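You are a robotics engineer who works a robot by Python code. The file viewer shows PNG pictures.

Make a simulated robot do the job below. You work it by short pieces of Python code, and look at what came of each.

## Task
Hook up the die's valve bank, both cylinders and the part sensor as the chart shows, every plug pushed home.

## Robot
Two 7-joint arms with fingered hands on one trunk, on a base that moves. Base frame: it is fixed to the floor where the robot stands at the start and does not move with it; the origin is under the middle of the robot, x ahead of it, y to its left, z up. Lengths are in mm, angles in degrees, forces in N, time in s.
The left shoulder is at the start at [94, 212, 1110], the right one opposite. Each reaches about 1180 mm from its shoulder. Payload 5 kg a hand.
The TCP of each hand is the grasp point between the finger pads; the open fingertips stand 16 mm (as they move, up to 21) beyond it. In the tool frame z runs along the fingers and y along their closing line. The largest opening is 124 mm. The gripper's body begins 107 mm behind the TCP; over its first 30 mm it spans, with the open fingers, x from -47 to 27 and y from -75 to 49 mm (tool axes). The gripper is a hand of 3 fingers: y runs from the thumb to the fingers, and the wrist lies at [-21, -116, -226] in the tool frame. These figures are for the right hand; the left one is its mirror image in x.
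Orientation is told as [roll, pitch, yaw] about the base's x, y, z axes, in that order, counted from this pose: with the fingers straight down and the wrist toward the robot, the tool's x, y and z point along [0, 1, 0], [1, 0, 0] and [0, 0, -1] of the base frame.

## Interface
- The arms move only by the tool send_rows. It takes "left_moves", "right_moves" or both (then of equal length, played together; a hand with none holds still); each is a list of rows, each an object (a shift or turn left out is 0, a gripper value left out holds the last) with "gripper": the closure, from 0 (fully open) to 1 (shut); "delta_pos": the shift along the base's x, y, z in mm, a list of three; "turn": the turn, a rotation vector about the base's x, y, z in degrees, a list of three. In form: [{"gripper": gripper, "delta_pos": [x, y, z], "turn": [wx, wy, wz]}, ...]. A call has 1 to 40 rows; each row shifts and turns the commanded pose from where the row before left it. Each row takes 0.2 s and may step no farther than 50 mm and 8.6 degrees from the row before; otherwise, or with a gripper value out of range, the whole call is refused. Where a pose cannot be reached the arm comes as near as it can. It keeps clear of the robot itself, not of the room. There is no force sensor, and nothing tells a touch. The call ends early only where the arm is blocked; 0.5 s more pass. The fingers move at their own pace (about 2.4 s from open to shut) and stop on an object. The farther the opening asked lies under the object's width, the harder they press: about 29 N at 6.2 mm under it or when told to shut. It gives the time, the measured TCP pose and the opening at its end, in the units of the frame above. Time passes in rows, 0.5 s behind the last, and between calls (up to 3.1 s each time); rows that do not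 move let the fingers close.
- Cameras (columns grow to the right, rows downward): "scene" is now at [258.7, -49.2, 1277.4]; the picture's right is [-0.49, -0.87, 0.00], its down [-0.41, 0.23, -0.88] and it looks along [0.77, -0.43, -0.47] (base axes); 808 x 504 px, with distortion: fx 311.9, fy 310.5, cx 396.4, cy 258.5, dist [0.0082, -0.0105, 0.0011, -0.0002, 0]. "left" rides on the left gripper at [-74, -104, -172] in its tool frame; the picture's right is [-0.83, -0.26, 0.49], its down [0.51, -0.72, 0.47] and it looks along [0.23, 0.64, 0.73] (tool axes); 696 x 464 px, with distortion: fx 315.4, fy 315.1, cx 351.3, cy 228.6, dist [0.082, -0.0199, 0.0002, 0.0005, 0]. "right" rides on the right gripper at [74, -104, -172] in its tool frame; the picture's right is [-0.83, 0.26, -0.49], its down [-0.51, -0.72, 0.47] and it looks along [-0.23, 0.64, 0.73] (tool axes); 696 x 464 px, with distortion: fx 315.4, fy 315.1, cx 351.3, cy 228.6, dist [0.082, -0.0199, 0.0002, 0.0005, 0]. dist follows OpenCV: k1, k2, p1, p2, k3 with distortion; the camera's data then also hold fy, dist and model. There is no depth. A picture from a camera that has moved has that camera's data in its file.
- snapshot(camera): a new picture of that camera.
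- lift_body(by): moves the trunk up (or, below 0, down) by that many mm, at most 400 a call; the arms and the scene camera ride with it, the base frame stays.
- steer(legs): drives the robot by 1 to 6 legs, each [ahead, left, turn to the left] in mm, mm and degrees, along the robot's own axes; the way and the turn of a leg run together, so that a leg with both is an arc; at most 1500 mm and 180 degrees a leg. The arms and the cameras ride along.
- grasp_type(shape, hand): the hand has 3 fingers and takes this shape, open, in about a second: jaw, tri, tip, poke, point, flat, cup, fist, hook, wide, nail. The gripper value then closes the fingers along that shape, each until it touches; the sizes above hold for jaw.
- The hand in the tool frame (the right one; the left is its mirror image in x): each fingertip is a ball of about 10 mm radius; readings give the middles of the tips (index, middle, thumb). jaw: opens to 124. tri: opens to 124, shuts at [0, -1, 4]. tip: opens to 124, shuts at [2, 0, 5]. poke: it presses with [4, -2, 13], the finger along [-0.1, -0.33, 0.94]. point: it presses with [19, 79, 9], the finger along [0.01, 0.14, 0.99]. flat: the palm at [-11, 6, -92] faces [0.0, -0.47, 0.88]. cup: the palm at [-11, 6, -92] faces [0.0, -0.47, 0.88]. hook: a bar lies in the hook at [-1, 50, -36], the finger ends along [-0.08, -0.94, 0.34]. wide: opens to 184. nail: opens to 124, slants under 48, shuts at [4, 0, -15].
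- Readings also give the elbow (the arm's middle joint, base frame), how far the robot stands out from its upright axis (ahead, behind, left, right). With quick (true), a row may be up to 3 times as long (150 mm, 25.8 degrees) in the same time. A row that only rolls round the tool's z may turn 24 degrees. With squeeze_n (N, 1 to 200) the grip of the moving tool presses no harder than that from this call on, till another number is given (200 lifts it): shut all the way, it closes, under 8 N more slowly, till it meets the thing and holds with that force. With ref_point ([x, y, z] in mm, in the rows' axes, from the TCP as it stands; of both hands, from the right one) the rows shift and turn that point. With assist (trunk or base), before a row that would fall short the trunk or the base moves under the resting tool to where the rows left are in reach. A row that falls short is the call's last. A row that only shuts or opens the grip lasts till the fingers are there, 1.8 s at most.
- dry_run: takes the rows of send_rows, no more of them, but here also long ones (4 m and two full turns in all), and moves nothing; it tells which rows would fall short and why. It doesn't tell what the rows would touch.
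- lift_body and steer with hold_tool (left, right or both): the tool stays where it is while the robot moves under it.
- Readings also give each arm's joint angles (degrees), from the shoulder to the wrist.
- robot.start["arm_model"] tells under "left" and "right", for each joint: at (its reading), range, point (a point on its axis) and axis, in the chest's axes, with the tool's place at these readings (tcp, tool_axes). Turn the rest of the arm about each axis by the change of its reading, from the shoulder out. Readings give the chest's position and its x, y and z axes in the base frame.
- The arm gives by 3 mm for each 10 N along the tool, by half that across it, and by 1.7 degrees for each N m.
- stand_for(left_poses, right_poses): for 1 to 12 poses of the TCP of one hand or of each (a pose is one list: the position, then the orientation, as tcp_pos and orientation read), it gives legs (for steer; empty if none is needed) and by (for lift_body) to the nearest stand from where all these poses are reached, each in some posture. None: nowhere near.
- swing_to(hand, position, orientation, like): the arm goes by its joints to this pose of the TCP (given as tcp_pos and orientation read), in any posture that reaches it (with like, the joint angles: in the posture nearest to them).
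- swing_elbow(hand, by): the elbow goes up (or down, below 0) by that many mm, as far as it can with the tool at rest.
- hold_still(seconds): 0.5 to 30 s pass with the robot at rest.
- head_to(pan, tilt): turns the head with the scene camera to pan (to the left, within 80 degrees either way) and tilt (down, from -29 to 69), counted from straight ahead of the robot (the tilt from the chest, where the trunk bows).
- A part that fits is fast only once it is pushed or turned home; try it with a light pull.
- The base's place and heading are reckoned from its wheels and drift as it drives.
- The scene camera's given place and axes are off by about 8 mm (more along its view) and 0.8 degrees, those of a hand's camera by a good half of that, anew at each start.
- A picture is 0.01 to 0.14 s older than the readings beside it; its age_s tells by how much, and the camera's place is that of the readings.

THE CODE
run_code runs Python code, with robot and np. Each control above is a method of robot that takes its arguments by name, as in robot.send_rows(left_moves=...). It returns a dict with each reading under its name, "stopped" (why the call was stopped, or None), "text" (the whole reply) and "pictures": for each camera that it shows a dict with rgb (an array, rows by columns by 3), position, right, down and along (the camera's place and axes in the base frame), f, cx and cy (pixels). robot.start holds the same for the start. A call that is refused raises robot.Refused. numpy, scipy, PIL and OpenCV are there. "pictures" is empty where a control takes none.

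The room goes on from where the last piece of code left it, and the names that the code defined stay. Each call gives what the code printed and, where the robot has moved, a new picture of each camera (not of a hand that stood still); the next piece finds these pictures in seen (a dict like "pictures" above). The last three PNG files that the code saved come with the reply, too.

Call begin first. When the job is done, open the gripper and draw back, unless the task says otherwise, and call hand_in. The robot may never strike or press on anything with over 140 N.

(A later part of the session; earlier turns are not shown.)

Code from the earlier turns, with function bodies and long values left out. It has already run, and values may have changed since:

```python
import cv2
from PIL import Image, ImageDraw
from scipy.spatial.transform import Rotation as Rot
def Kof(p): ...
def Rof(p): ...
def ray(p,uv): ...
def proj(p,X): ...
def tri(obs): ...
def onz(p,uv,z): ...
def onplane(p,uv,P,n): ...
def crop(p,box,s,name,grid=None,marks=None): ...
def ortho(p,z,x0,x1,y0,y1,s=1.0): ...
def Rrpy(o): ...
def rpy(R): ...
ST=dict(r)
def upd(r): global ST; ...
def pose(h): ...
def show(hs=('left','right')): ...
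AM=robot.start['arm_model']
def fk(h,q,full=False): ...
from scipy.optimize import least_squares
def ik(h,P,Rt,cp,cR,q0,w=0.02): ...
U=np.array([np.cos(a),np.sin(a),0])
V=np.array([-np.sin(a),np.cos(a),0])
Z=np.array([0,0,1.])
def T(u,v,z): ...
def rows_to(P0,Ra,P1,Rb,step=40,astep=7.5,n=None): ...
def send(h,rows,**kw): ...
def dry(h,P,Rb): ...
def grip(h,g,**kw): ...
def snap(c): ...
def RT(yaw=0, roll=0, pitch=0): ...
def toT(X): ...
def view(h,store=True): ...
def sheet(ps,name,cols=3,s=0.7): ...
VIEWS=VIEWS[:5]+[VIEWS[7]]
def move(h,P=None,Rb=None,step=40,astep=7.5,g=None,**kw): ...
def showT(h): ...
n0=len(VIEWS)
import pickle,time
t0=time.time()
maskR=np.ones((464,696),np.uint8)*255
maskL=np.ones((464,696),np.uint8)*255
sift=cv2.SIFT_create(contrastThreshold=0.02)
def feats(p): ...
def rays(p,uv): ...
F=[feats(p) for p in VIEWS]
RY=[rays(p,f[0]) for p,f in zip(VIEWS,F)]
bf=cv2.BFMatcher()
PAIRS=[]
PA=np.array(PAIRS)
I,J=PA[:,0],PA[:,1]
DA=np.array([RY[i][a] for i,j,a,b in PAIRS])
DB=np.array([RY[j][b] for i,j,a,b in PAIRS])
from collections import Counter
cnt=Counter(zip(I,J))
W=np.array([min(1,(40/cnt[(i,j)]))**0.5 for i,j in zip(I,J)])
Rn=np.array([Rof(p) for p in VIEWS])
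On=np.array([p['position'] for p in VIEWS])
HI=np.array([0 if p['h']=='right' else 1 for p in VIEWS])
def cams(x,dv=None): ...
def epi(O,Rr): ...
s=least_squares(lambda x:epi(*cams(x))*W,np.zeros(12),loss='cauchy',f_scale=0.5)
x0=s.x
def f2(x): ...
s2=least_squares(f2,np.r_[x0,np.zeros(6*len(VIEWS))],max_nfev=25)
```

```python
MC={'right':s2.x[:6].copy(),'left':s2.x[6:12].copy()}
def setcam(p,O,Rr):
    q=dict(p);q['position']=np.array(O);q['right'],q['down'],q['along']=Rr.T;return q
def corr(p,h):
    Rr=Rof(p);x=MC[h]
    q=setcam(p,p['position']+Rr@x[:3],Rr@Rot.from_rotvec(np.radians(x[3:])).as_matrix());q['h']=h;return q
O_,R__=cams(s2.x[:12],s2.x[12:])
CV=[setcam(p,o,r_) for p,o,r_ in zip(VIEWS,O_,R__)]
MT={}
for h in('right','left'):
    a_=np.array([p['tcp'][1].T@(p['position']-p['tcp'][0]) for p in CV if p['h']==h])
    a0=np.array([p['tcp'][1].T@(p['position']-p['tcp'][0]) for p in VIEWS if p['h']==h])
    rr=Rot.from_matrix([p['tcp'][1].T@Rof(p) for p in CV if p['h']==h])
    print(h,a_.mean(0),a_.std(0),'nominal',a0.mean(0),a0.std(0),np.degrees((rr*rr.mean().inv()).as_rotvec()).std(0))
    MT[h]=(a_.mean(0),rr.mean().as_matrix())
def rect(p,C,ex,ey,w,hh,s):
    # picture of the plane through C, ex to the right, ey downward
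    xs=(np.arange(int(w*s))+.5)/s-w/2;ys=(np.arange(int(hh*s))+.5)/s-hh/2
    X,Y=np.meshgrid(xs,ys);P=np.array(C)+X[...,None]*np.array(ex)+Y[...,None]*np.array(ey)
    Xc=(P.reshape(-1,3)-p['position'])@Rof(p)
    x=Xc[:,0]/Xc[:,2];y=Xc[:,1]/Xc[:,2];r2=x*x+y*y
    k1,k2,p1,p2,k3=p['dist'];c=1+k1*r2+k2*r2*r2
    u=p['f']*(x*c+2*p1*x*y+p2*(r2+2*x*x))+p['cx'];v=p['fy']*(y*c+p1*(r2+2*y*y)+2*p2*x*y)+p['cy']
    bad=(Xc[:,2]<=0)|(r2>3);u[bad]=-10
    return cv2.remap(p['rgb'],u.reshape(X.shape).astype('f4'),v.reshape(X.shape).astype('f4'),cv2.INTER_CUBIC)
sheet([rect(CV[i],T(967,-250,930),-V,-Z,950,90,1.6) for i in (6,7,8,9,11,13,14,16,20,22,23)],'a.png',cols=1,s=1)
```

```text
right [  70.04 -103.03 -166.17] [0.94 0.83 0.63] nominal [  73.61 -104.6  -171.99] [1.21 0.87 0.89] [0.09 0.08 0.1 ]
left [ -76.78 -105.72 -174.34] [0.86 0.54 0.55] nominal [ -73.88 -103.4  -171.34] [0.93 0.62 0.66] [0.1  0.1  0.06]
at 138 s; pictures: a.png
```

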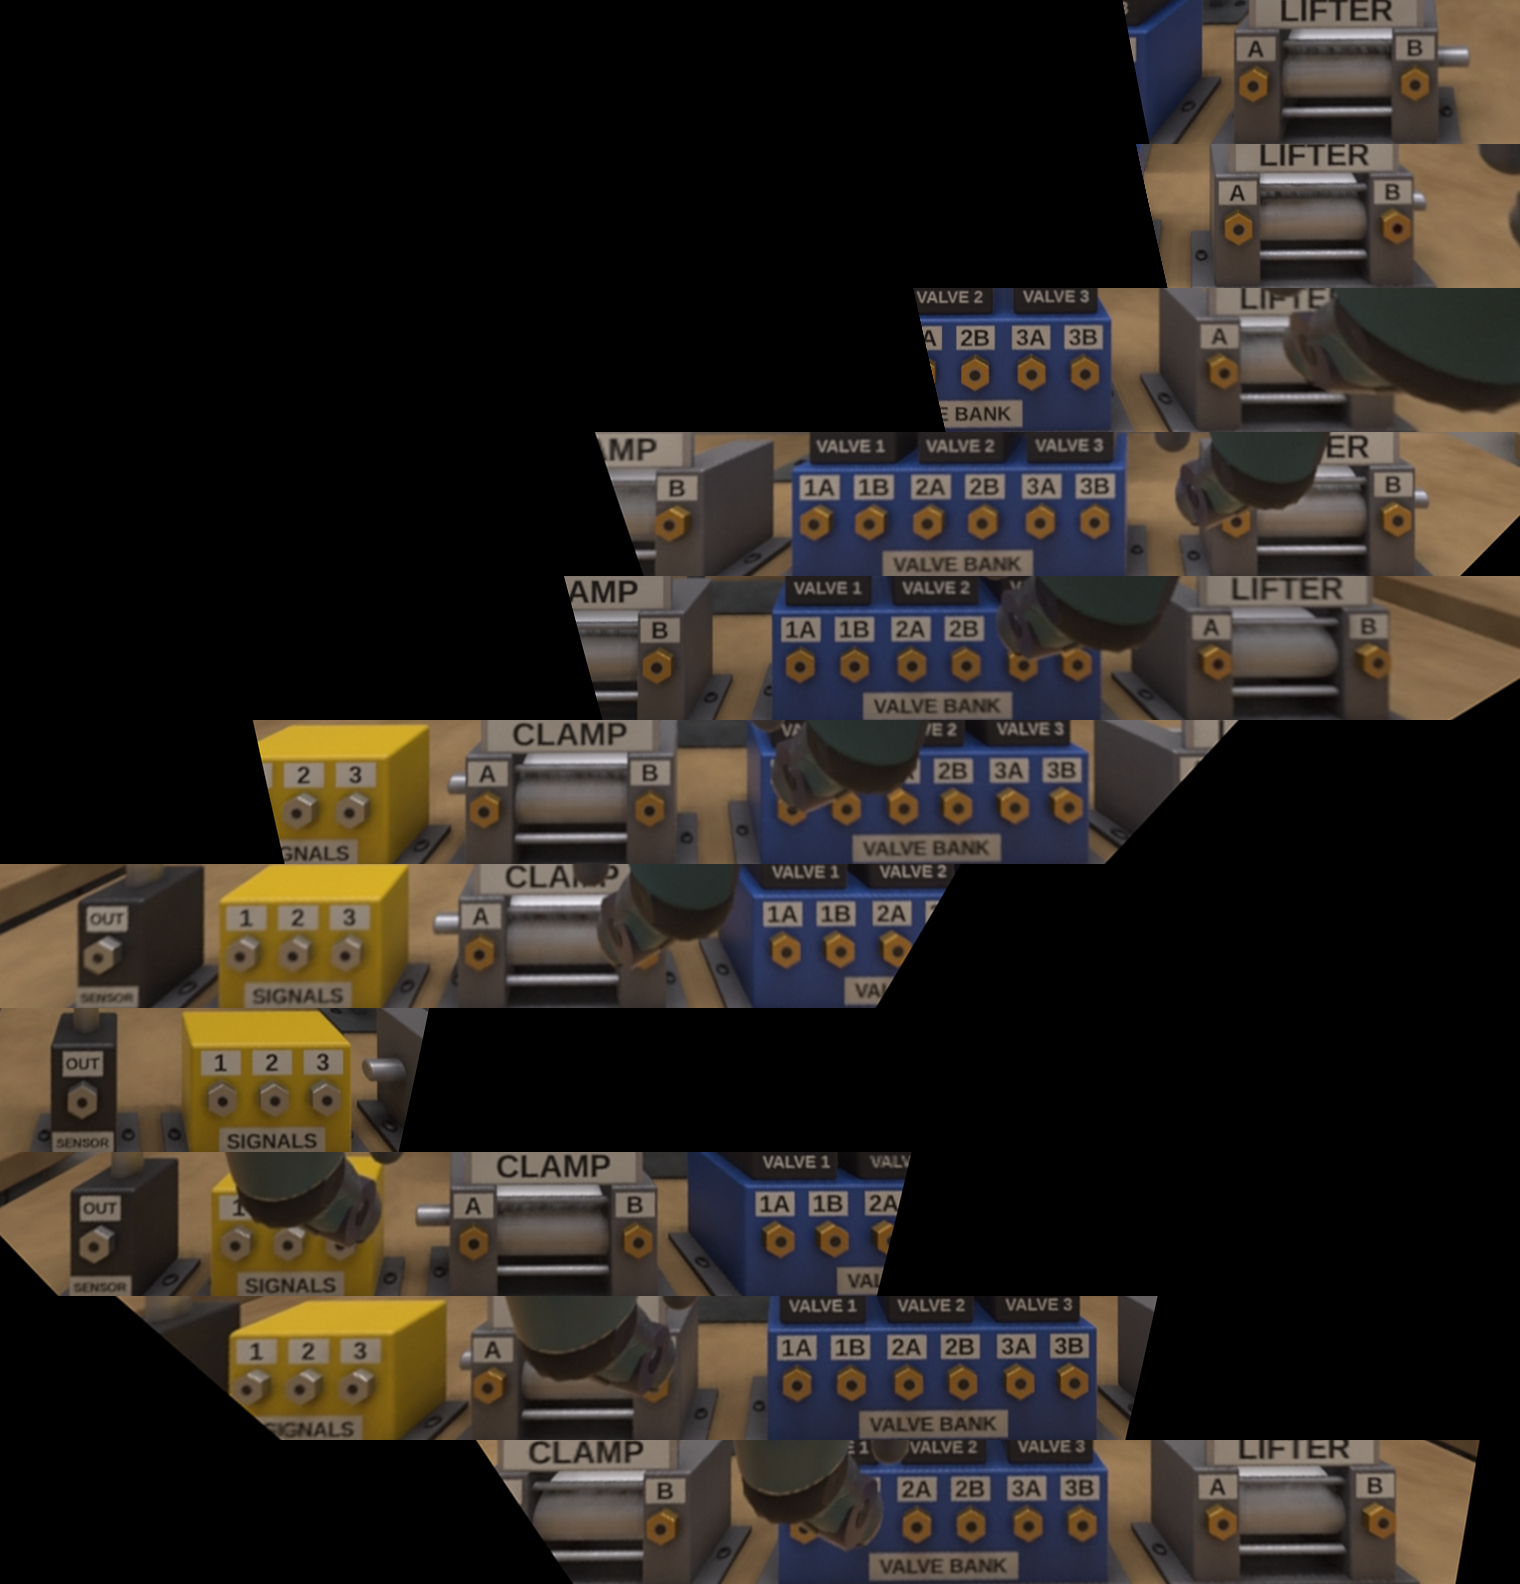

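```python
order=(6,7,8,9,11,13,14,16,20,22,23)
def sheet2uv(x,y):
    k=int(y//144);i=order[k];P=T(967,-250,930)-V*(x/1.6-475)-Z*((y-144*k)/1.6-45)
    return CV[i],proj(CV[i],P)
G={'SO':[(98,957),(82,1102),(93,1247)],'S1':[(240,956),(222,1101),(235,1246),(246,1390)],'S2':[(296,813),(292,956),(275,1101),(300,1389)],'S3':[(349,813),(345,956),(327,1100),(352,1389)],
'CA':[(483,811),(479,955),(473,1244),(487,1388)],'CB':[(669,525),(657,668),(649,811),(638,1243),(660,1529)],
'1A':[(814,524),(800,667),(786,952),(780,1242),(797,1386)],'1B':[(869,524),(854,667),(840,951),(851,1385)],'2A':[(927,524),(912,666),(908,1385),(917,1527)],'2B':[(975,375),(982,523),(966,666),(963,1384)],
'3A':[(1031,374),(1040,523),(1014,807),(1028,1526)],'3B':[(1085,374),(1094,522),(1068,807),(1083,1526)],'LA':[(1253,86),(1238,230),(1223,373),(1223,1524)],'LB':[(1415,85),(1397,229),(1397,521),(1380,1523)]}
PORT={k:tri([sheet2uv(*a) for a in v])[0] for k,v in G.items()}
def findhole(p,X):
    im=rect(p,X,-V,-Z,14,14,10).astype(float).sum(2)
    yy,xx=np.mgrid[:140,:140];c=np.array([69.5,69.5])
    for it in range(6):
        rr=np.hypot(xx-c[0],yy-c[1]);ring=np.median(im[(rr>48)&(rr<62)]);core=np.mean(im[rr<12])
        if ring-core<60:return None
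        w=np.clip((0.5*(ring+core)+0.15*(ring-core)-im)/(0.3*(ring-core)),0,1)*(rr<48)
        if w.sum()<100:return None
        c=np.array([(w*xx).sum(),(w*yy).sum()])/w.sum()
    return X-V*(c[0]-69.5)/10-Z*(c[1]-69.5)/10,2*np.sqrt(w.sum()/np.pi)/10
for k in PORT:
    for it in range(2):
        obs=[];ds=[]
        for p in CV:
            X=PORT[k];uv=proj(p,X);d=X-p['position'];dist=np.linalg.norm(d)
            if not(8<uv[0]<688 and 8<uv[1]<456) or d@p['along']<0.5*dist or dist>420 or d@U/dist<0.45:continue
            if (maskR if p['h']=='right' else maskL)[int(uv[1]),int(uv[0])]==0:continue
            f=findhole(p,X)
            if f is None or np.linalg.norm(f[0]-X)>1.5:continue
            obs.append((p,proj(p,f[0])));ds.append(f[1])
        PORT[k],res=tri(obs)
    print(k,toT(PORT[k]),len(obs),np.abs(res).max(),np.median(ds))
```

```text
SO [976.05 174.79 908.8 ] 5 0.5 6.3797642777877694
S1 [976.58  83.39 909.29] 6 0.4 6.245632771145253
S2 [976.68  49.33 909.52] 6 0.5 6.32564577209363
S3 [976.98  15.36 909.56] 6 0.5 6.387283128086174
CA [977.8  -71.53 909.6 ] 7 0.3 6.845626135788099
CB [ 979.01 -179.44  909.63] 6 0.1 6.7234948074806296
1A [ 979.94 -273.35  909.57] 9 0.2 6.790635997795356
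1B [ 980.41 -309.32  909.54] 9 0.2 6.7433567388978775
2A [ 980.9  -347.29  909.51] 9 0.2 6.694819286648821
2B [ 981.33 -383.29  909.5 ] 11 0.2 6.591112340915728
3A [ 981.68 -421.24  909.63] 11 0.2 6.6702915465929165
3B [ 982.31 -457.32  909.47] 8 0.5 6.844513785437664
LA [ 983.27 -551.28  909.44] 8 0.5 6.700216301068346
LB [ 983.9  -659.13  909.96] 6 0.7 6.7117830656417485
at 138 s; pictures: none, as the robot has not moved
```

```python
Pp=np.array(list(PORT.values()));d=np.linalg.svd(Pp-Pp.mean(0))[2][0];d*=np.sign(d[1])
YAW0=np.degrees(np.arctan2(-d[0],d[1]));a=np.radians(YAW0);U=np.array([np.cos(a),np.sin(a),0]);V=np.array([-np.sin(a),np.cos(a),0])
print(YAW0);print({k:toT(v).round(1).tolist() for k,v in PORT.items()})
ims=[]
for i,box in [(6,(270,350,370,430)),(1,(360,370,460,450)),(2,(35,175,135,255)),(12,(100,120,200,200)),(13,(25,300,125,380)),(14,(170,355,270,435)),(20,(505,325,605,405)),(21,(400,320,500,400))]:
    ims.append(crop(CV[i],box,4,None,grid=10))
sheet(ims,'a.png',cols=4,s=1)
```

```text
-11.61405011291715
{'SO': [977.8, 164.8, 908.8], 'S1': [977.4, 73.4, 909.3], 'S2': [977.1, 39.3, 909.5], 'S3': [977.1, 5.4, 909.6], 'CA': [977.0, -81.5, 909.6], 'CB': [977.1, -189.4, 909.6], '1A': [977.1, -283.4, 909.6], '1B': [977.2, -319.3, 909.5], '2A': [977.3, -357.3, 909.5], '2B': [977.4, -393.3, 909.5], '3A': [977.3, -431.3, 909.6], '3B': [977.6, -467.3, 909.5], 'LA': [977.6, -561.3, 909.4], 'LB': [977.1, -669.2, 910.0]}
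at 138 s; pictures: a.png
```

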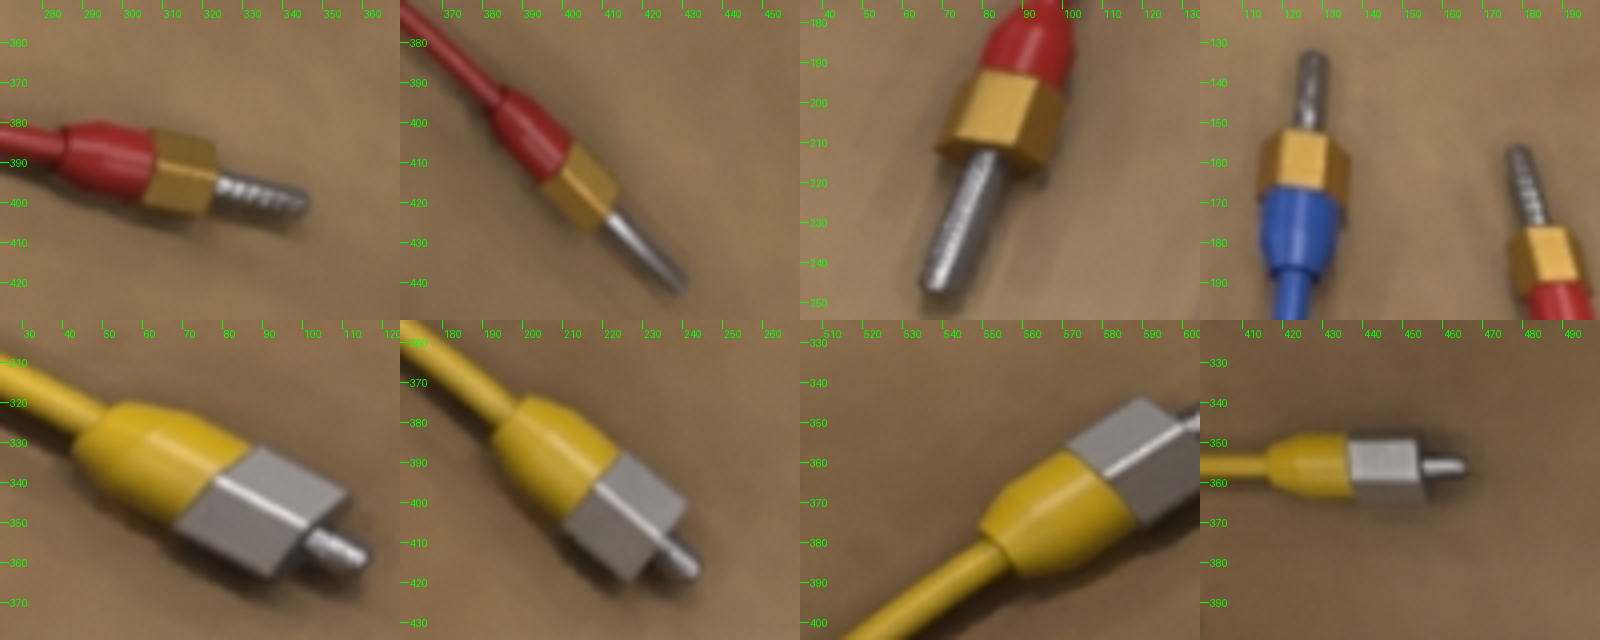

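```python
for n,o in dict(rtip=[(6,(346,400.5)),(1,(429,441))],ytip=[(13,(114.5,359.5)),(14,(242.5,412.5)),(21,(465.5,356))],
   yc1=[(13,(111.5,342.5)),(14,(241,396))],yc2=[(13,(100.5,350.5)),(14,(232.5,404.5)),(20,(599.5,349.5)),(21,(453.5,359))],yc3=[(13,(78,339)),(14,(218,391.5)),(20,(579.5,362.5)),(21,(436.5,359))],yc4=[(13,(91.5,363.5)),(14,(226.5,415.5))],yc5=[(13,(67.5,350.5)),(14,(210,401.5)),(20,(590,376))],yc6=[(13,(88,330.5)),(14,(225.5,381.5)),(20,(570.5,355.5)),(21,(436.5,349))]).items():
    X,res=tri([(CV[i],uv) for i,uv in o]);print(n,toT(X),res)
```

```text
rtip [ 930.54 -816.98  870.45] [[-0.1, -0.0], [0.1, 0.1]]
ytip [ 878.09 -155.54  867.24] [[-0.2, -1.1], [0.2, 3.4], [-1.4, -1.2]]
yc1 [ 888.25 -145.22  865.71] [[1.0, -0.8], [-0.8, 0.7]]
yc2 [ 873.28 -147.04  875.04] [[-0.4, -1.6], [1.8, 3.2], [-0.8, 1.1], [-1.0, -0.4]]
yc3 [ 872.92 -132.16  874.91] [[-0.1, -1.6], [0.3, 2.7], [-0.1, 0.5], [-0.6, -0.6]]
yc4 [ 875.4  -145.96  858.53] [[1.3, -1.1], [-1.0, 1.0]]
yc5 [ 869.29 -131.74  866.79] [[0.0, -1.1], [-0.4, 2.6], [-1.9, -0.7]]
yc6 [ 881.22 -131.67  874.45] [[1.2, -1.2], [0.1, 3.9], [-1.7, -0.2], [-1.4, -0.2]]
at 138 s; pictures: none, as the robot has not moved
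```

```python
bx=[(6,(270,350)),(1,(360,370)),(2,(35,175)),(12,(100,120)),(13,(25,300)),(14,(170,355)),(20,(505,325)),(21,(400,320))]
def sp(x,y):
    k=int(x//400)+4*int(y//320);i,o=bx[k];return CV[i],(o[0]+(x%400)/4-.5,o[1]+(y%320)/4-.5)
for n,o in dict(rtip=[(307,203),(681,287)],ytip=[(363,560),(693,571),(1465,467)],
   yc1=[(348,493),(688,505)],yc2=[(306,524),(652,539),(1182,425),(1418,478)],yc3=[(215,478),(595,485),(1103,477),(1350,478)],yc4=[(270,577),(627,585),(1427,502)],yc5=[(172,524),(560,525),(1143,527),(1355,502)],yc6=[(255,444),(622,448),(1064,447),(1348,440)]).items():
    X,res=tri([sp(*a) for a in o]);print(n,toT(X),res)
ims=[rect(CV[i],T(u,v,869),-V,-U,100,60,5) for i,u,v in [(0,925,-790),(1,925,-790),(6,925,-790),(12,877,-130),(21,877,-130),(19,877,-130),(12,780,-140),(12,740,-130),(2,700,-540)]]
sheet(ims,'a.png',cols=3,s=1)
```

```text
rtip [ 931.23 -817.69  870.17] [[0.1, 0.0], [-0.1, -0.1]]
ytip [ 877.1  -156.61  867.74] [[-0.5, 0.3], [0.5, 0.4], [-0.4, -0.3]]
yc1 [ 881.21 -147.95  873.71] [[-0.1, 0.1], [0.1, -0.0]]
yc2 [ 873.27 -147.59  873.7 ] [[-0.8, 0.3], [1.6, -0.0], [0.2, 0.8], [-0.5, -0.1]]
yc3 [ 872.85 -132.69  873.77] [[-0.2, 0.1], [-0.1, -0.1], [0.6, 0.0], [-0.2, -0.3]]
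yc4 [ 869.49 -148.19  865.71] [[-0.7, -0.1], [0.1, -0.5], [0.6, 0.1]]
yc5 [ 868.51 -132.21  866.8 ] [[-0.5, 0.1], [-0.2, -0.3], [-0.5, -0.4], [0.5, 0.2]]
yc6 [ 880.76 -132.1   873.66] [[0.5, 0.4], [0.1, 0.4], [-0.2, -0.1], [-0.7, -0.0]]
at 138 s; pictures: a.png
```

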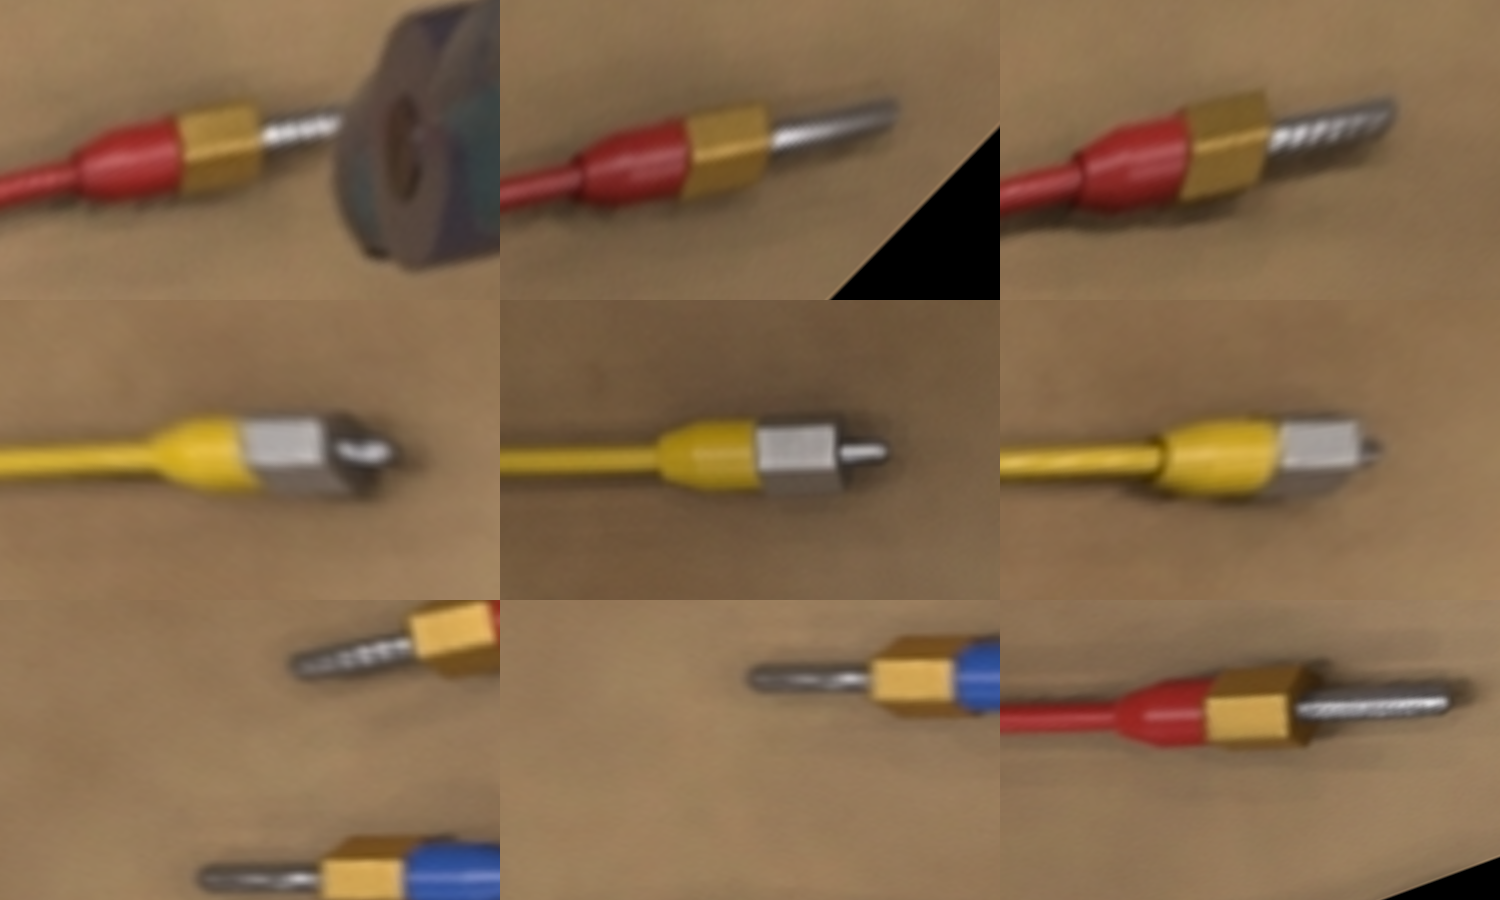

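```python
TAU=25.;ZT=860.
SG={'right':-1,'left':1}
CT={'right':np.array([1.3,0,4.]),'left':np.array([-1.3,0,4.])}
def unit(x):x=np.array(x,float);return x/np.linalg.norm(x)
def Rplug(h,a,roll=0,tau=None):
    a=unit(a);t=np.radians(TAU if tau is None else tau);up=unit(Z-a*(a@Z))
    z=-up*np.cos(t)+a*np.sin(t);x=SG[h]*(a*np.cos(t)+up*np.sin(t))
    return Rot.from_rotvec(a*np.radians(roll)).as_matrix()@np.array([x,np.cross(z,x),z]).T
def cam(h):
    return corr(snap(h),h)
def rel(h,dp=(0,0,0),rv=(0,0,0),n=None,step=10,astep=4,about=None,g=None,**kw):
    dp=np.array(dp,float);rv=np.array(rv,float)
    if n is None:n=int(max(1,np.ceil(np.linalg.norm(dp)/step),np.ceil(np.linalg.norm(rv)/astep)))
    rows=[dict(delta_pos=(dp/n).tolist(),turn=(rv/n).tolist()) for _ in range(n)]
    if g is not None:
        for x in rows:x['gripper']=g
    if about is not None:kw['ref_point']=(np.array(about)-pose(h)[0]).tolist()
    return send(h,rows,**kw)
def tcp_from_cam(p):
    c,Rm=MT[p['h']];Rt=Rof(p)@Rm.T;return p['position']-Rt@c,Rt
h='right';a_=unit(T(0.017,-1,0));C=T(877,-138,870.5);Rg=Rplug(h,a_)
Pg=C-Rg@CT[h]
grip(h,0.72)
print(dry(h,Pg+60*Z,Rg))
move(h,T(800,-400,1060),Rg);move(h,Pg+60*Z,Rg);showT(h)
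```

```text
every row is in reach
right fingertips at the last pose, as now bent (base frame): [[856.0, -318.0, 928.0], [828.0, -299.0, 990.0], [802.0, -308.0, 930.0]]
right T [ 877.83 -137.9   934.1 ] [-25.     0.1    0.81] w 33.1 q [89.1, 3.9, -83.6, 82.8, 26.1, -102.0, 61.9] el [ 624.59 -485.3  1142.8 ]
at 145 s; pictures: scene, right
```

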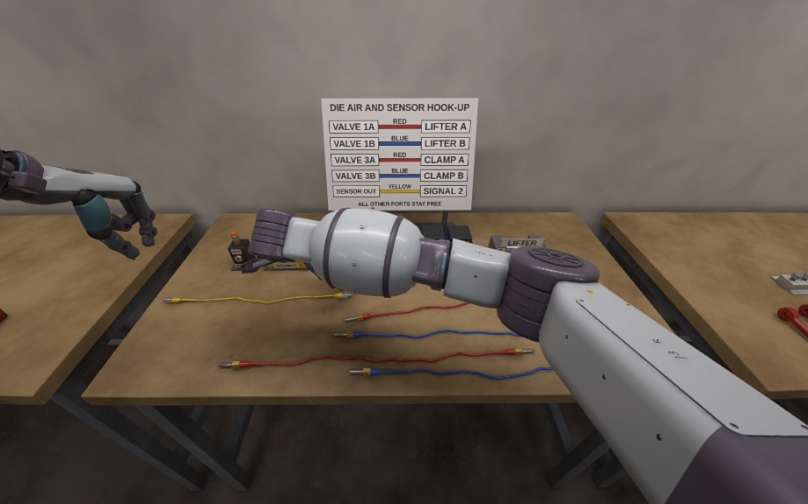

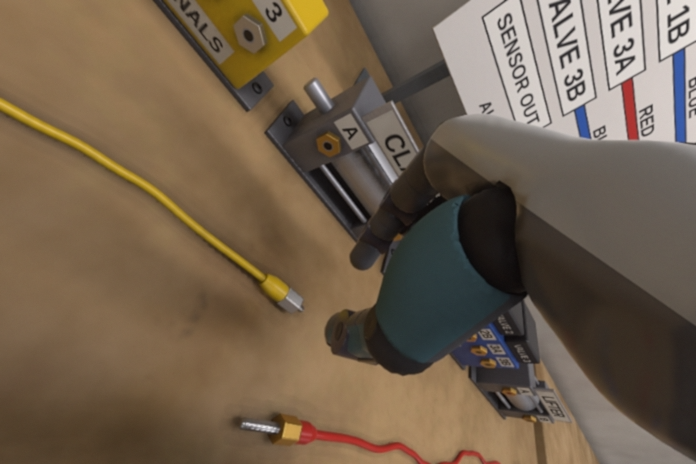

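```python
def gridim(im,w,hh,s,step=10,label=None):
    im=Image.fromarray(im);d=ImageDraw.Draw(im)
    for x in np.arange(-(w//2//step)*step,w/2,step):
        X=(x+w/2)*s-.5;d.line([X,0,X,10],fill=(0,255,0));d.text((X+2,10),'%d'%x,fill=(0,255,0))
        for y in np.arange(-(hh//2//step)*step,hh/2,step):
            Y=(y+hh/2)*s-.5;d.ellipse([X-1,Y-1,X+1,Y+1],fill=(0,255,0) if (x or y) else (255,0,255))
    for y in np.arange(-(hh//2//step)*step,hh/2,step):
        Y=(y+hh/2)*s-.5;d.text((2,Y-5),'%d'%y,fill=(0,255,0))
    if label:d.text((40,hh*s-14),label,fill=(255,255,0))
    return np.array(im)
def axview(p,C,a,w=100,hh=50,s=8,label=None):
    # plane that holds the axis (to the right) and faces the camera
    d=np.array(C)-p['position'];d=unit(d-a*(d@a));n=np.cross(d,a)
    return gridim(rect(p,C,a,n,w,hh,s),w,hh,s,label=(label or '')+' down=%s'%toT(n)),n
p=cam('right')
im,n=axview(p,T(877,-138,867),a_);Image.fromarray(im).save('a.png')
print(toT(tcp_from_cam(p)[0]),toT(Pg+60*Z))
```

```text
[ 876.17 -137.3   935.01] [ 876.99 -137.49  934.67]
at 145 s; pictures: a.png
```

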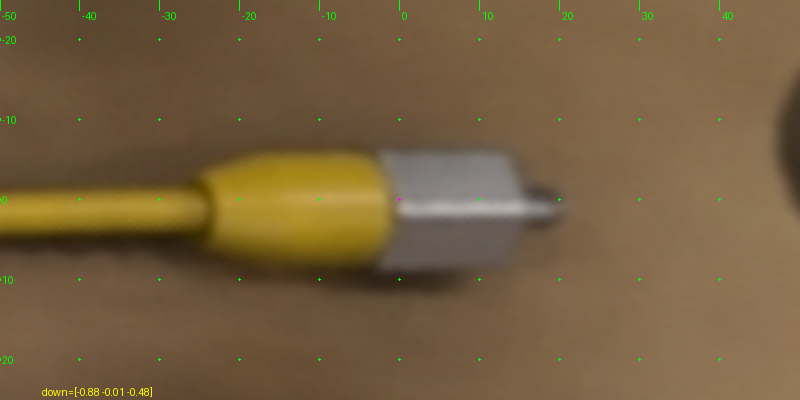

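```python
rel(h,-50*Z,step=17);rel(h,-10*Z,step=4);showT(h);print(ST['right_fingertips'])
p1=cam(h)
rel(h,g=0.8,n=2);rel(h,g=0.86,n=2);r=grip(h,1.0);showT(h);print(ST['right_fingertips'])
p2=cam(h)
sheet([crop(p,(240,200,440,380),4,None) for p in(p1,p2)],'a.png',cols=2,s=1)
```

```text
right T [ 877.92 -138.29  877.7 ] [-25.1   -0.3    0.81] w 33.8 q [85.8, 3.5, -86.0, 79.8, 23.2, -98.0, 63.6] el [ 614.25 -480.68 1120.1 ]
[[1.3, 26.5, 5.2], [-12.6, -3.4, -56.9], [0.3, -28.1, 3.9]]
right T [ 876.1  -136.42  877.9 ] [-25.    -0.5    0.91] w 12.4 q [85.8, 3.5, -86.0, 79.9, 23.1, -98.0, 63.6] el [ 613.95 -483.19 1119.2 ]
[[3.1, 13.7, 5.2], [-13.0, -4.1, -62.3], [0.0, -14.9, 2.4]]
at 150 s; pictures: scene, right, a.png
```

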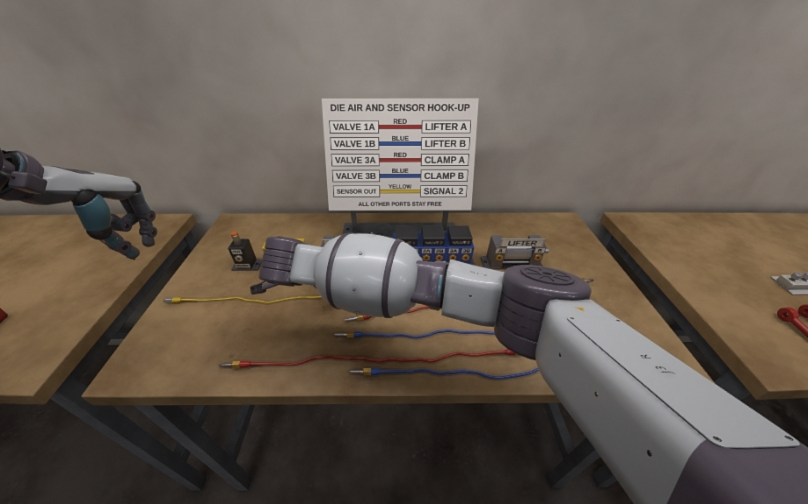

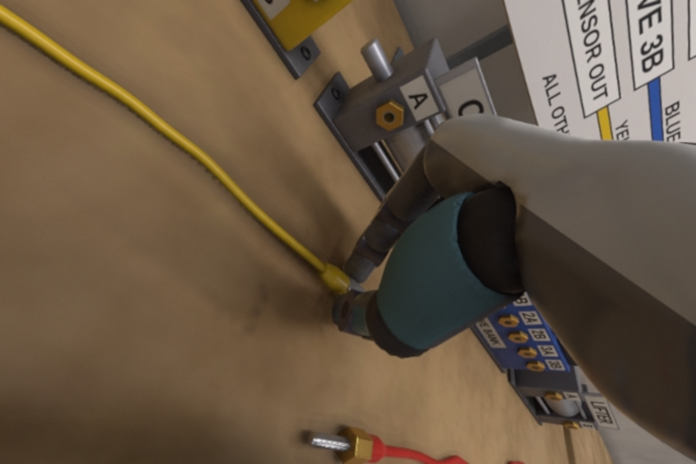

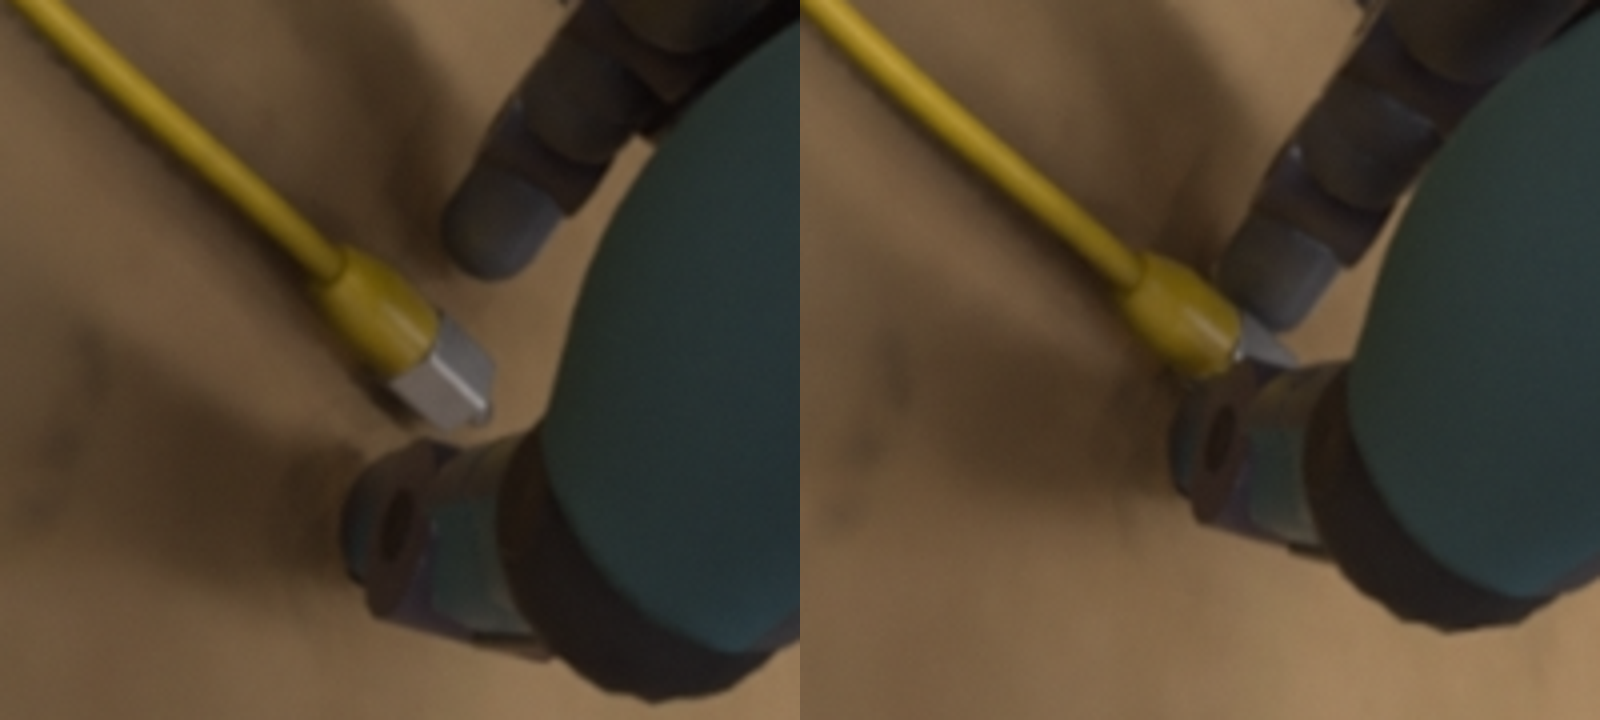

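```python
rel(h,20*Z,step=7);rel(h,35*Z,step=12);showT(h);print(ST['right_fingertips'])
p3=cam(h)
sheet([crop(p,(240,200,440,380),4,None) for p in(p2,p3)],'a.png',cols=2,s=1)
```

```text
right T [ 876.92 -138.39  930.5 ] [-25.    -0.2    0.91] w 0.0 q [88.7, 4.1, -83.7, 82.9, 25.6, -101.7, 62.1] el [ 626.23 -487.31 1144.  ]
[[3.8, 6.1, 4.5], [-13.0, -4.4, -67.3], [-0.5, -6.4, 3.4]]
at 152 s; pictures: scene, right, a.png
```

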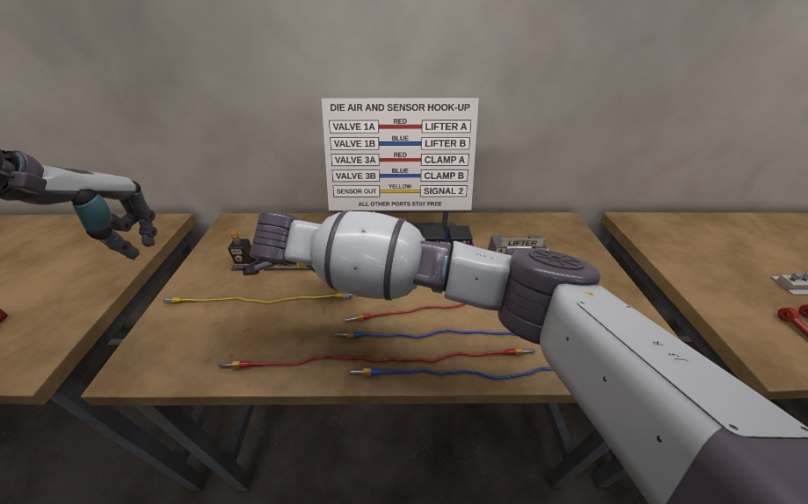

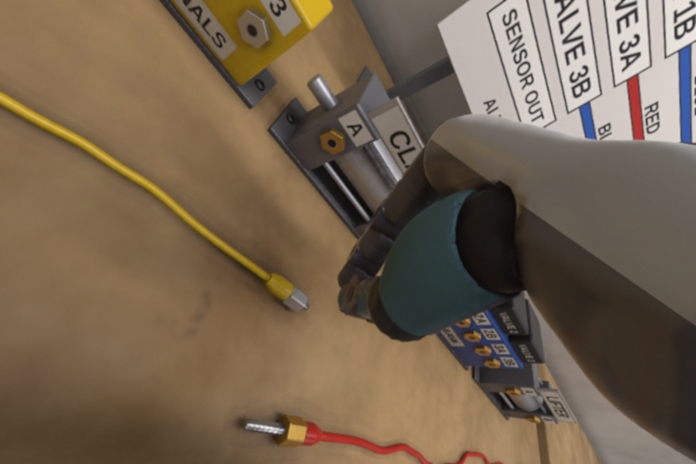

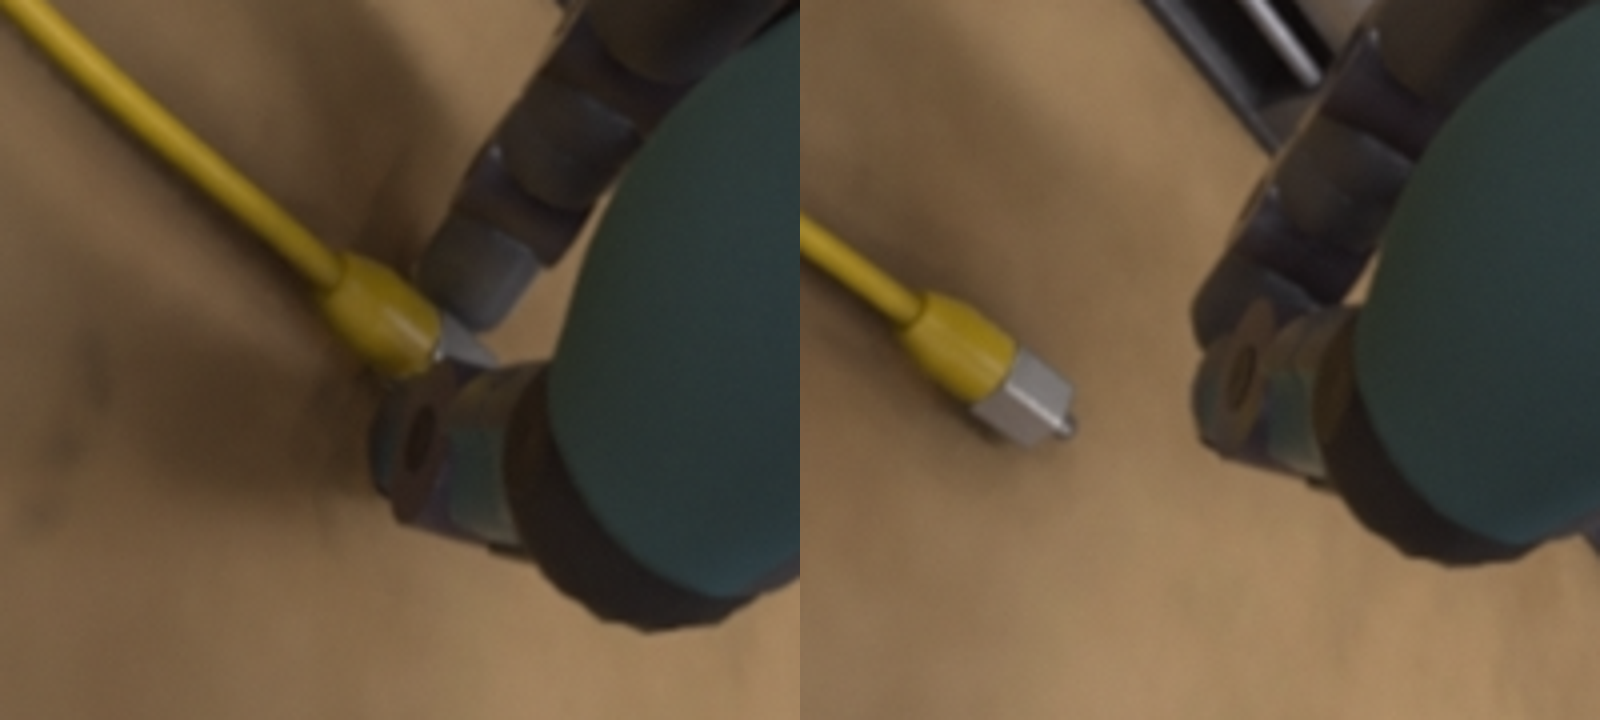

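```python
SPH=np.array([[0,-18,4,14],[2,18,4,14],[0,-32,-20,18],[0,-48,-55,22],[0,-52,-95,30],[5,32,-20,16],[8,45,-55,17],[0,30,-90,28],[-13,0,-58,14],[-10,-15,-115,45],[-12,-50,-160,45],[-18,-85,-195,45],[-21,-116,-226,62],[74,-104,-172,28],[40,-100,-185,25]],float)
def spheres(h,P,Rt,elbow=None):
    s=SPH.copy()
    if h=='left':s[:,0]*=-1
    out=np.c_[P+s[:,:3]@Rt.T,s[:,3]]
    if elbow is not None:
        w=out[12,:3];out=np.r_[out,[np.r_[w+(elbow-w)*t,78] for t in(.3,.5,.7,.85,1)]]
    return out
BOX=[((610,-900,0),(1320,370,860)),((977,140,860),(1040,190,975)),((977,-15,860),(1040,95,950)),((977,-210,860),(1050,-40,978)),((977,-490,860),(1060,-262,982)),((977,-712,860),(1050,-540,978)),((1095,-530,860),(1250,-70,1300)),((1330,-2000,0),(1400,2000,2000)),((600,400,0),(1320,1500,865)),((600,-2000,0),(1320,-930,900))]
def clear_room(S):
    c=toT(S[:,:3]);m=1e9
    for lo,hi in BOX:
        d=np.linalg.norm(np.maximum(np.maximum(np.array(lo)-c,c-np.array(hi)),0),axis=1)-S[:,3];m=min(m,d.min())
    return m
def clear_pair(A,B): return (np.linalg.norm(A[:,None,:3]-B[None,:,:3],axis=2)-A[:,None,3]-B[None,:,3]).min()
def other(h):return 'left' if h=='right' else 'right'
def cur_spheres(h):return spheres(h,*pose(h),np.array(ST[h+'_elbow']))
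def chest():return np.array(ST['chest position']),np.array(ST['chest axes']).T
FREE={h:cv2.distanceTransform(cv2.copyMakeBorder(m[1:-1,1:-1],1,1,1,1,cv2.BORDER_CONSTANT,value=0),cv2.DIST_L2,5) for h,m in(('right',maskR),('left',maskL))}
def plan_obs(h,X,dirs,dist=(170,300),cone=12,N=6000,margin=55,oth=None,seed=0,room=30,pair=45,verbose=True,wq=1.0):
    # dirs: from the target toward the camera
    rng=np.random.default_rng(seed);c,Rm=MT[h];dirs=unit(dirs);oth=cur_spheres(other(h)) if oth is None else oth
    Rcur=pose(h)[1];cands=[]
    ys,xs=np.nonzero(FREE[h]>margin);k=rng.integers(len(xs),size=N)
    dc=rays(VIEWS[0],np.c_[xs[k],ys[k]])@Rm.T
    for i in range(N):
        d=unit(dirs+rng.normal(size=3)*np.radians(cone)/1.5)
        ang=np.degrees(np.arccos(min(1,d@dirs)))
        if ang>cone:continue
        ax=np.cross(dc[i],-d);R1=Rot.from_rotvec(unit(ax)*np.arccos(np.clip(dc[i]@-d,-1,1))).as_matrix()
        Rt=Rot.from_rotvec(d*rng.uniform(-np.pi,np.pi)).as_matrix()@R1
        if Rt[2,2]>0.1:continue
        D=rng.uniform(*dist);P=X+d*D-Rt@c
        S=spheres(h,P,Rt)
        if clear_room(S)<room or clear_pair(S,oth)<pair:continue
        turn=np.degrees(Rot.from_matrix(Rt@Rcur.T).magnitude())
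        cands.append((D*0.5+ang*2+turn*0.5,P,Rt,D,d))
    cands.sort(key=lambda x:x[0]);cp,cR=chest();q0=np.array(ST[h+'_joint angles']);rg=np.array(AM[h]['range']);best=None;n=0
    for sc_,P,Rt,D,d in cands[:60]:
        q,e=ik(h,P,Rt,cp,cR,q0)
        if e>2:continue
        lim=np.minimum(q-rg[:,0],rg[:,1]-q).min()
        el=cR@fk(h,q,True)[2][3]+cp;S=spheres(h,P,Rt,el)
        if lim<8 or clear_room(S)<room or clear_pair(S,oth)<pair:continue
        tot=sc_+wq*0.3*np.abs(q-q0).max();n+=1
        if best is None or tot<best[0]:best=(tot,P,Rt,D,d,q,clear_room(S),clear_pair(S,oth))
        if n>=12:break
    if best is None:print('no pose',len(cands));return None
    if verbose:print('obs',h,toT(best[1]),rpy(Rot.from_euler('z',-YAW0,degrees=True).as_matrix()@best[2]),'D',round(best[3]),toT(best[4]),'q',best[5].round(),'clear',round(best[6]),round(best[7]))
    return best[1],best[2]
def path_clear(h,P1,R1,P0=None,Ra=None,oth=None):
    if P0 is None:P0,Ra=pose(h)
    oth=cur_spheres(other(h)) if oth is None else oth
    rv=Rot.from_matrix(R1@Ra.T).as_rotvec();cp,cR=chest();q=np.array(ST[h+'_joint angles']);a=b=1e9
    for t in np.linspace(0,1,9)[1:]:
        P=P0+(P1-P0)*t;Rt=Rot.from_rotvec(rv*t).as_matrix()@Ra
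        q,e=ik(h,P,Rt,cp,cR,q);S=spheres(h,P,Rt,cR@fk(h,q,True)[2][3]+cp)
        a=min(a,clear_room(S));b=min(b,clear_pair(S,oth))
    return round(a),round(b)
grip('right',0.85)
move('right',T(800,-350,1000),RT(0));showT('right')
X=pose('right')[0]
o=plan_obs('left',X,V+0.05*Z,dist=(140,260),cone=10)
print(path_clear('left',*o));print(dry('left',*o))
```

```text
right T [ 798.15 -351.72  997.2 ] [ 0.   -0.3   0.01] w 19.2 q [80.7, 40.9, -67.4, 119.8, 37.2, -89.5, 68.1] el [ 517.72 -774.02 1136.1 ]
obs left [ 924.46 -326.76  955.27] [-12.63 -45.9  -52.7 ] D 171 [-0.17  0.98  0.07] q [ 50.  19. -27.  87.  91. -43. -49.] clear 32 51
(32, 51)
every row is in reach
left fingertips at the last pose, as now bent (base frame): [[842.0, -520.0, 965.0], [845.0, -458.0, 991.0], [835.0, -498.0, 942.0]]
at 156 s; pictures: scene, right
```

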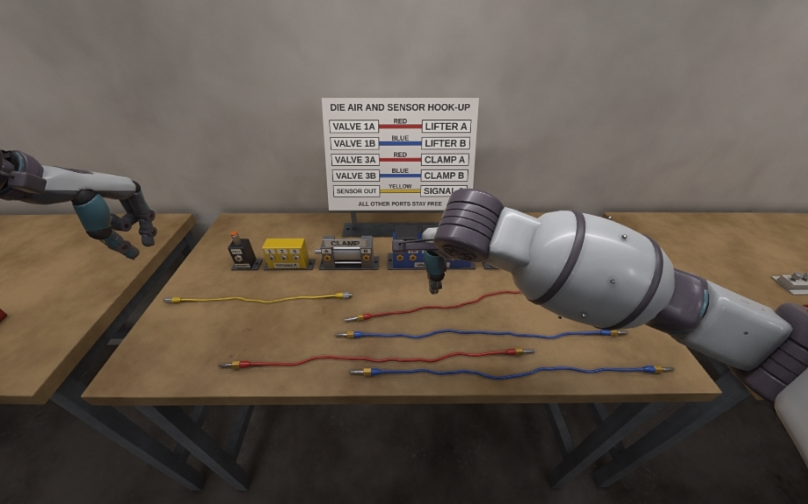

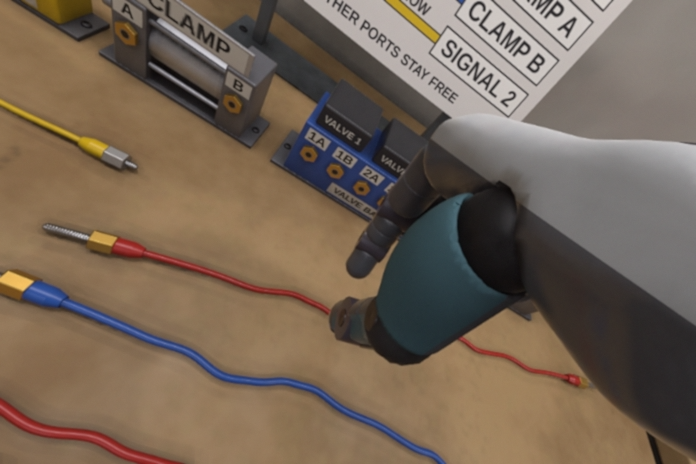

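```python
rel('right',70*Z,step=35)
move('left',o[0]+70*Z+100*V,o[1]);move('left',o[0]+70*Z,o[1],step=25);showT('left')
ims=[];FV=[]
for sh,g in [('tip',0.73),('tip',0.87),('nail',0.73),('nail',0.87),('jaw',0.73),('jaw',0.87)]:
    if ST['right_shape']!=sh:upd(robot.grasp_type(shape=sh,hand='right'))
    grip('right',g);upd(robot.hold_still(seconds=0.5))
    p=cam('left');P,Rt=pose('right');FV.append((p,P,Rt))
    ims.append(gridim(rect(p,P-20*Rt[:,2],Rt[:,1],Rt[:,2],110,90,5),110,90,5,label=sh+str(ST['right_gripper_width'])))
    print(sh,ST['right_gripper_width'],ST['right_fingertips'])
sheet(ims,'a.png',cols=2,s=1)
```

```text
left T [ 925.66 -327.86 1025.2 ] [-12.7  -46.   -52.79] w 12.1 q [55.8, 24.0, -32.7, 91.4, 91.0, -39.3, -39.3] el [470.08 114.48 967.4 ]
tip 32.7 [[0.9, 25.3, 4.8], [-12.3, -4.1, -57.0], [-0.5, -27.4, 2.7]]
tip 15.8 [[1.5, 17.0, 4.8], [-13.4, -4.4, -55.8], [0.1, -18.7, 4.3]]
nail 33.4 [[4.5, 27.0, -14.3], [-13.1, -3.9, -57.3], [3.2, -27.9, -16.6]]
nail 16.8 [[4.9, 17.8, -13.9], [-13.1, -3.9, -57.3], [2.9, -18.9, -17.3]]
jaw 34.2 [[8.7, 26.4, 5.2], [-16.2, 26.7, 5.1], [-0.4, -28.0, 3.7]]
jaw 16.0 [[9.4, 18.1, 5.2], [-15.5, 18.3, 5.0], [0.4, -18.8, 4.2]]
at 176 s; pictures: scene, right, left, a.png
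```

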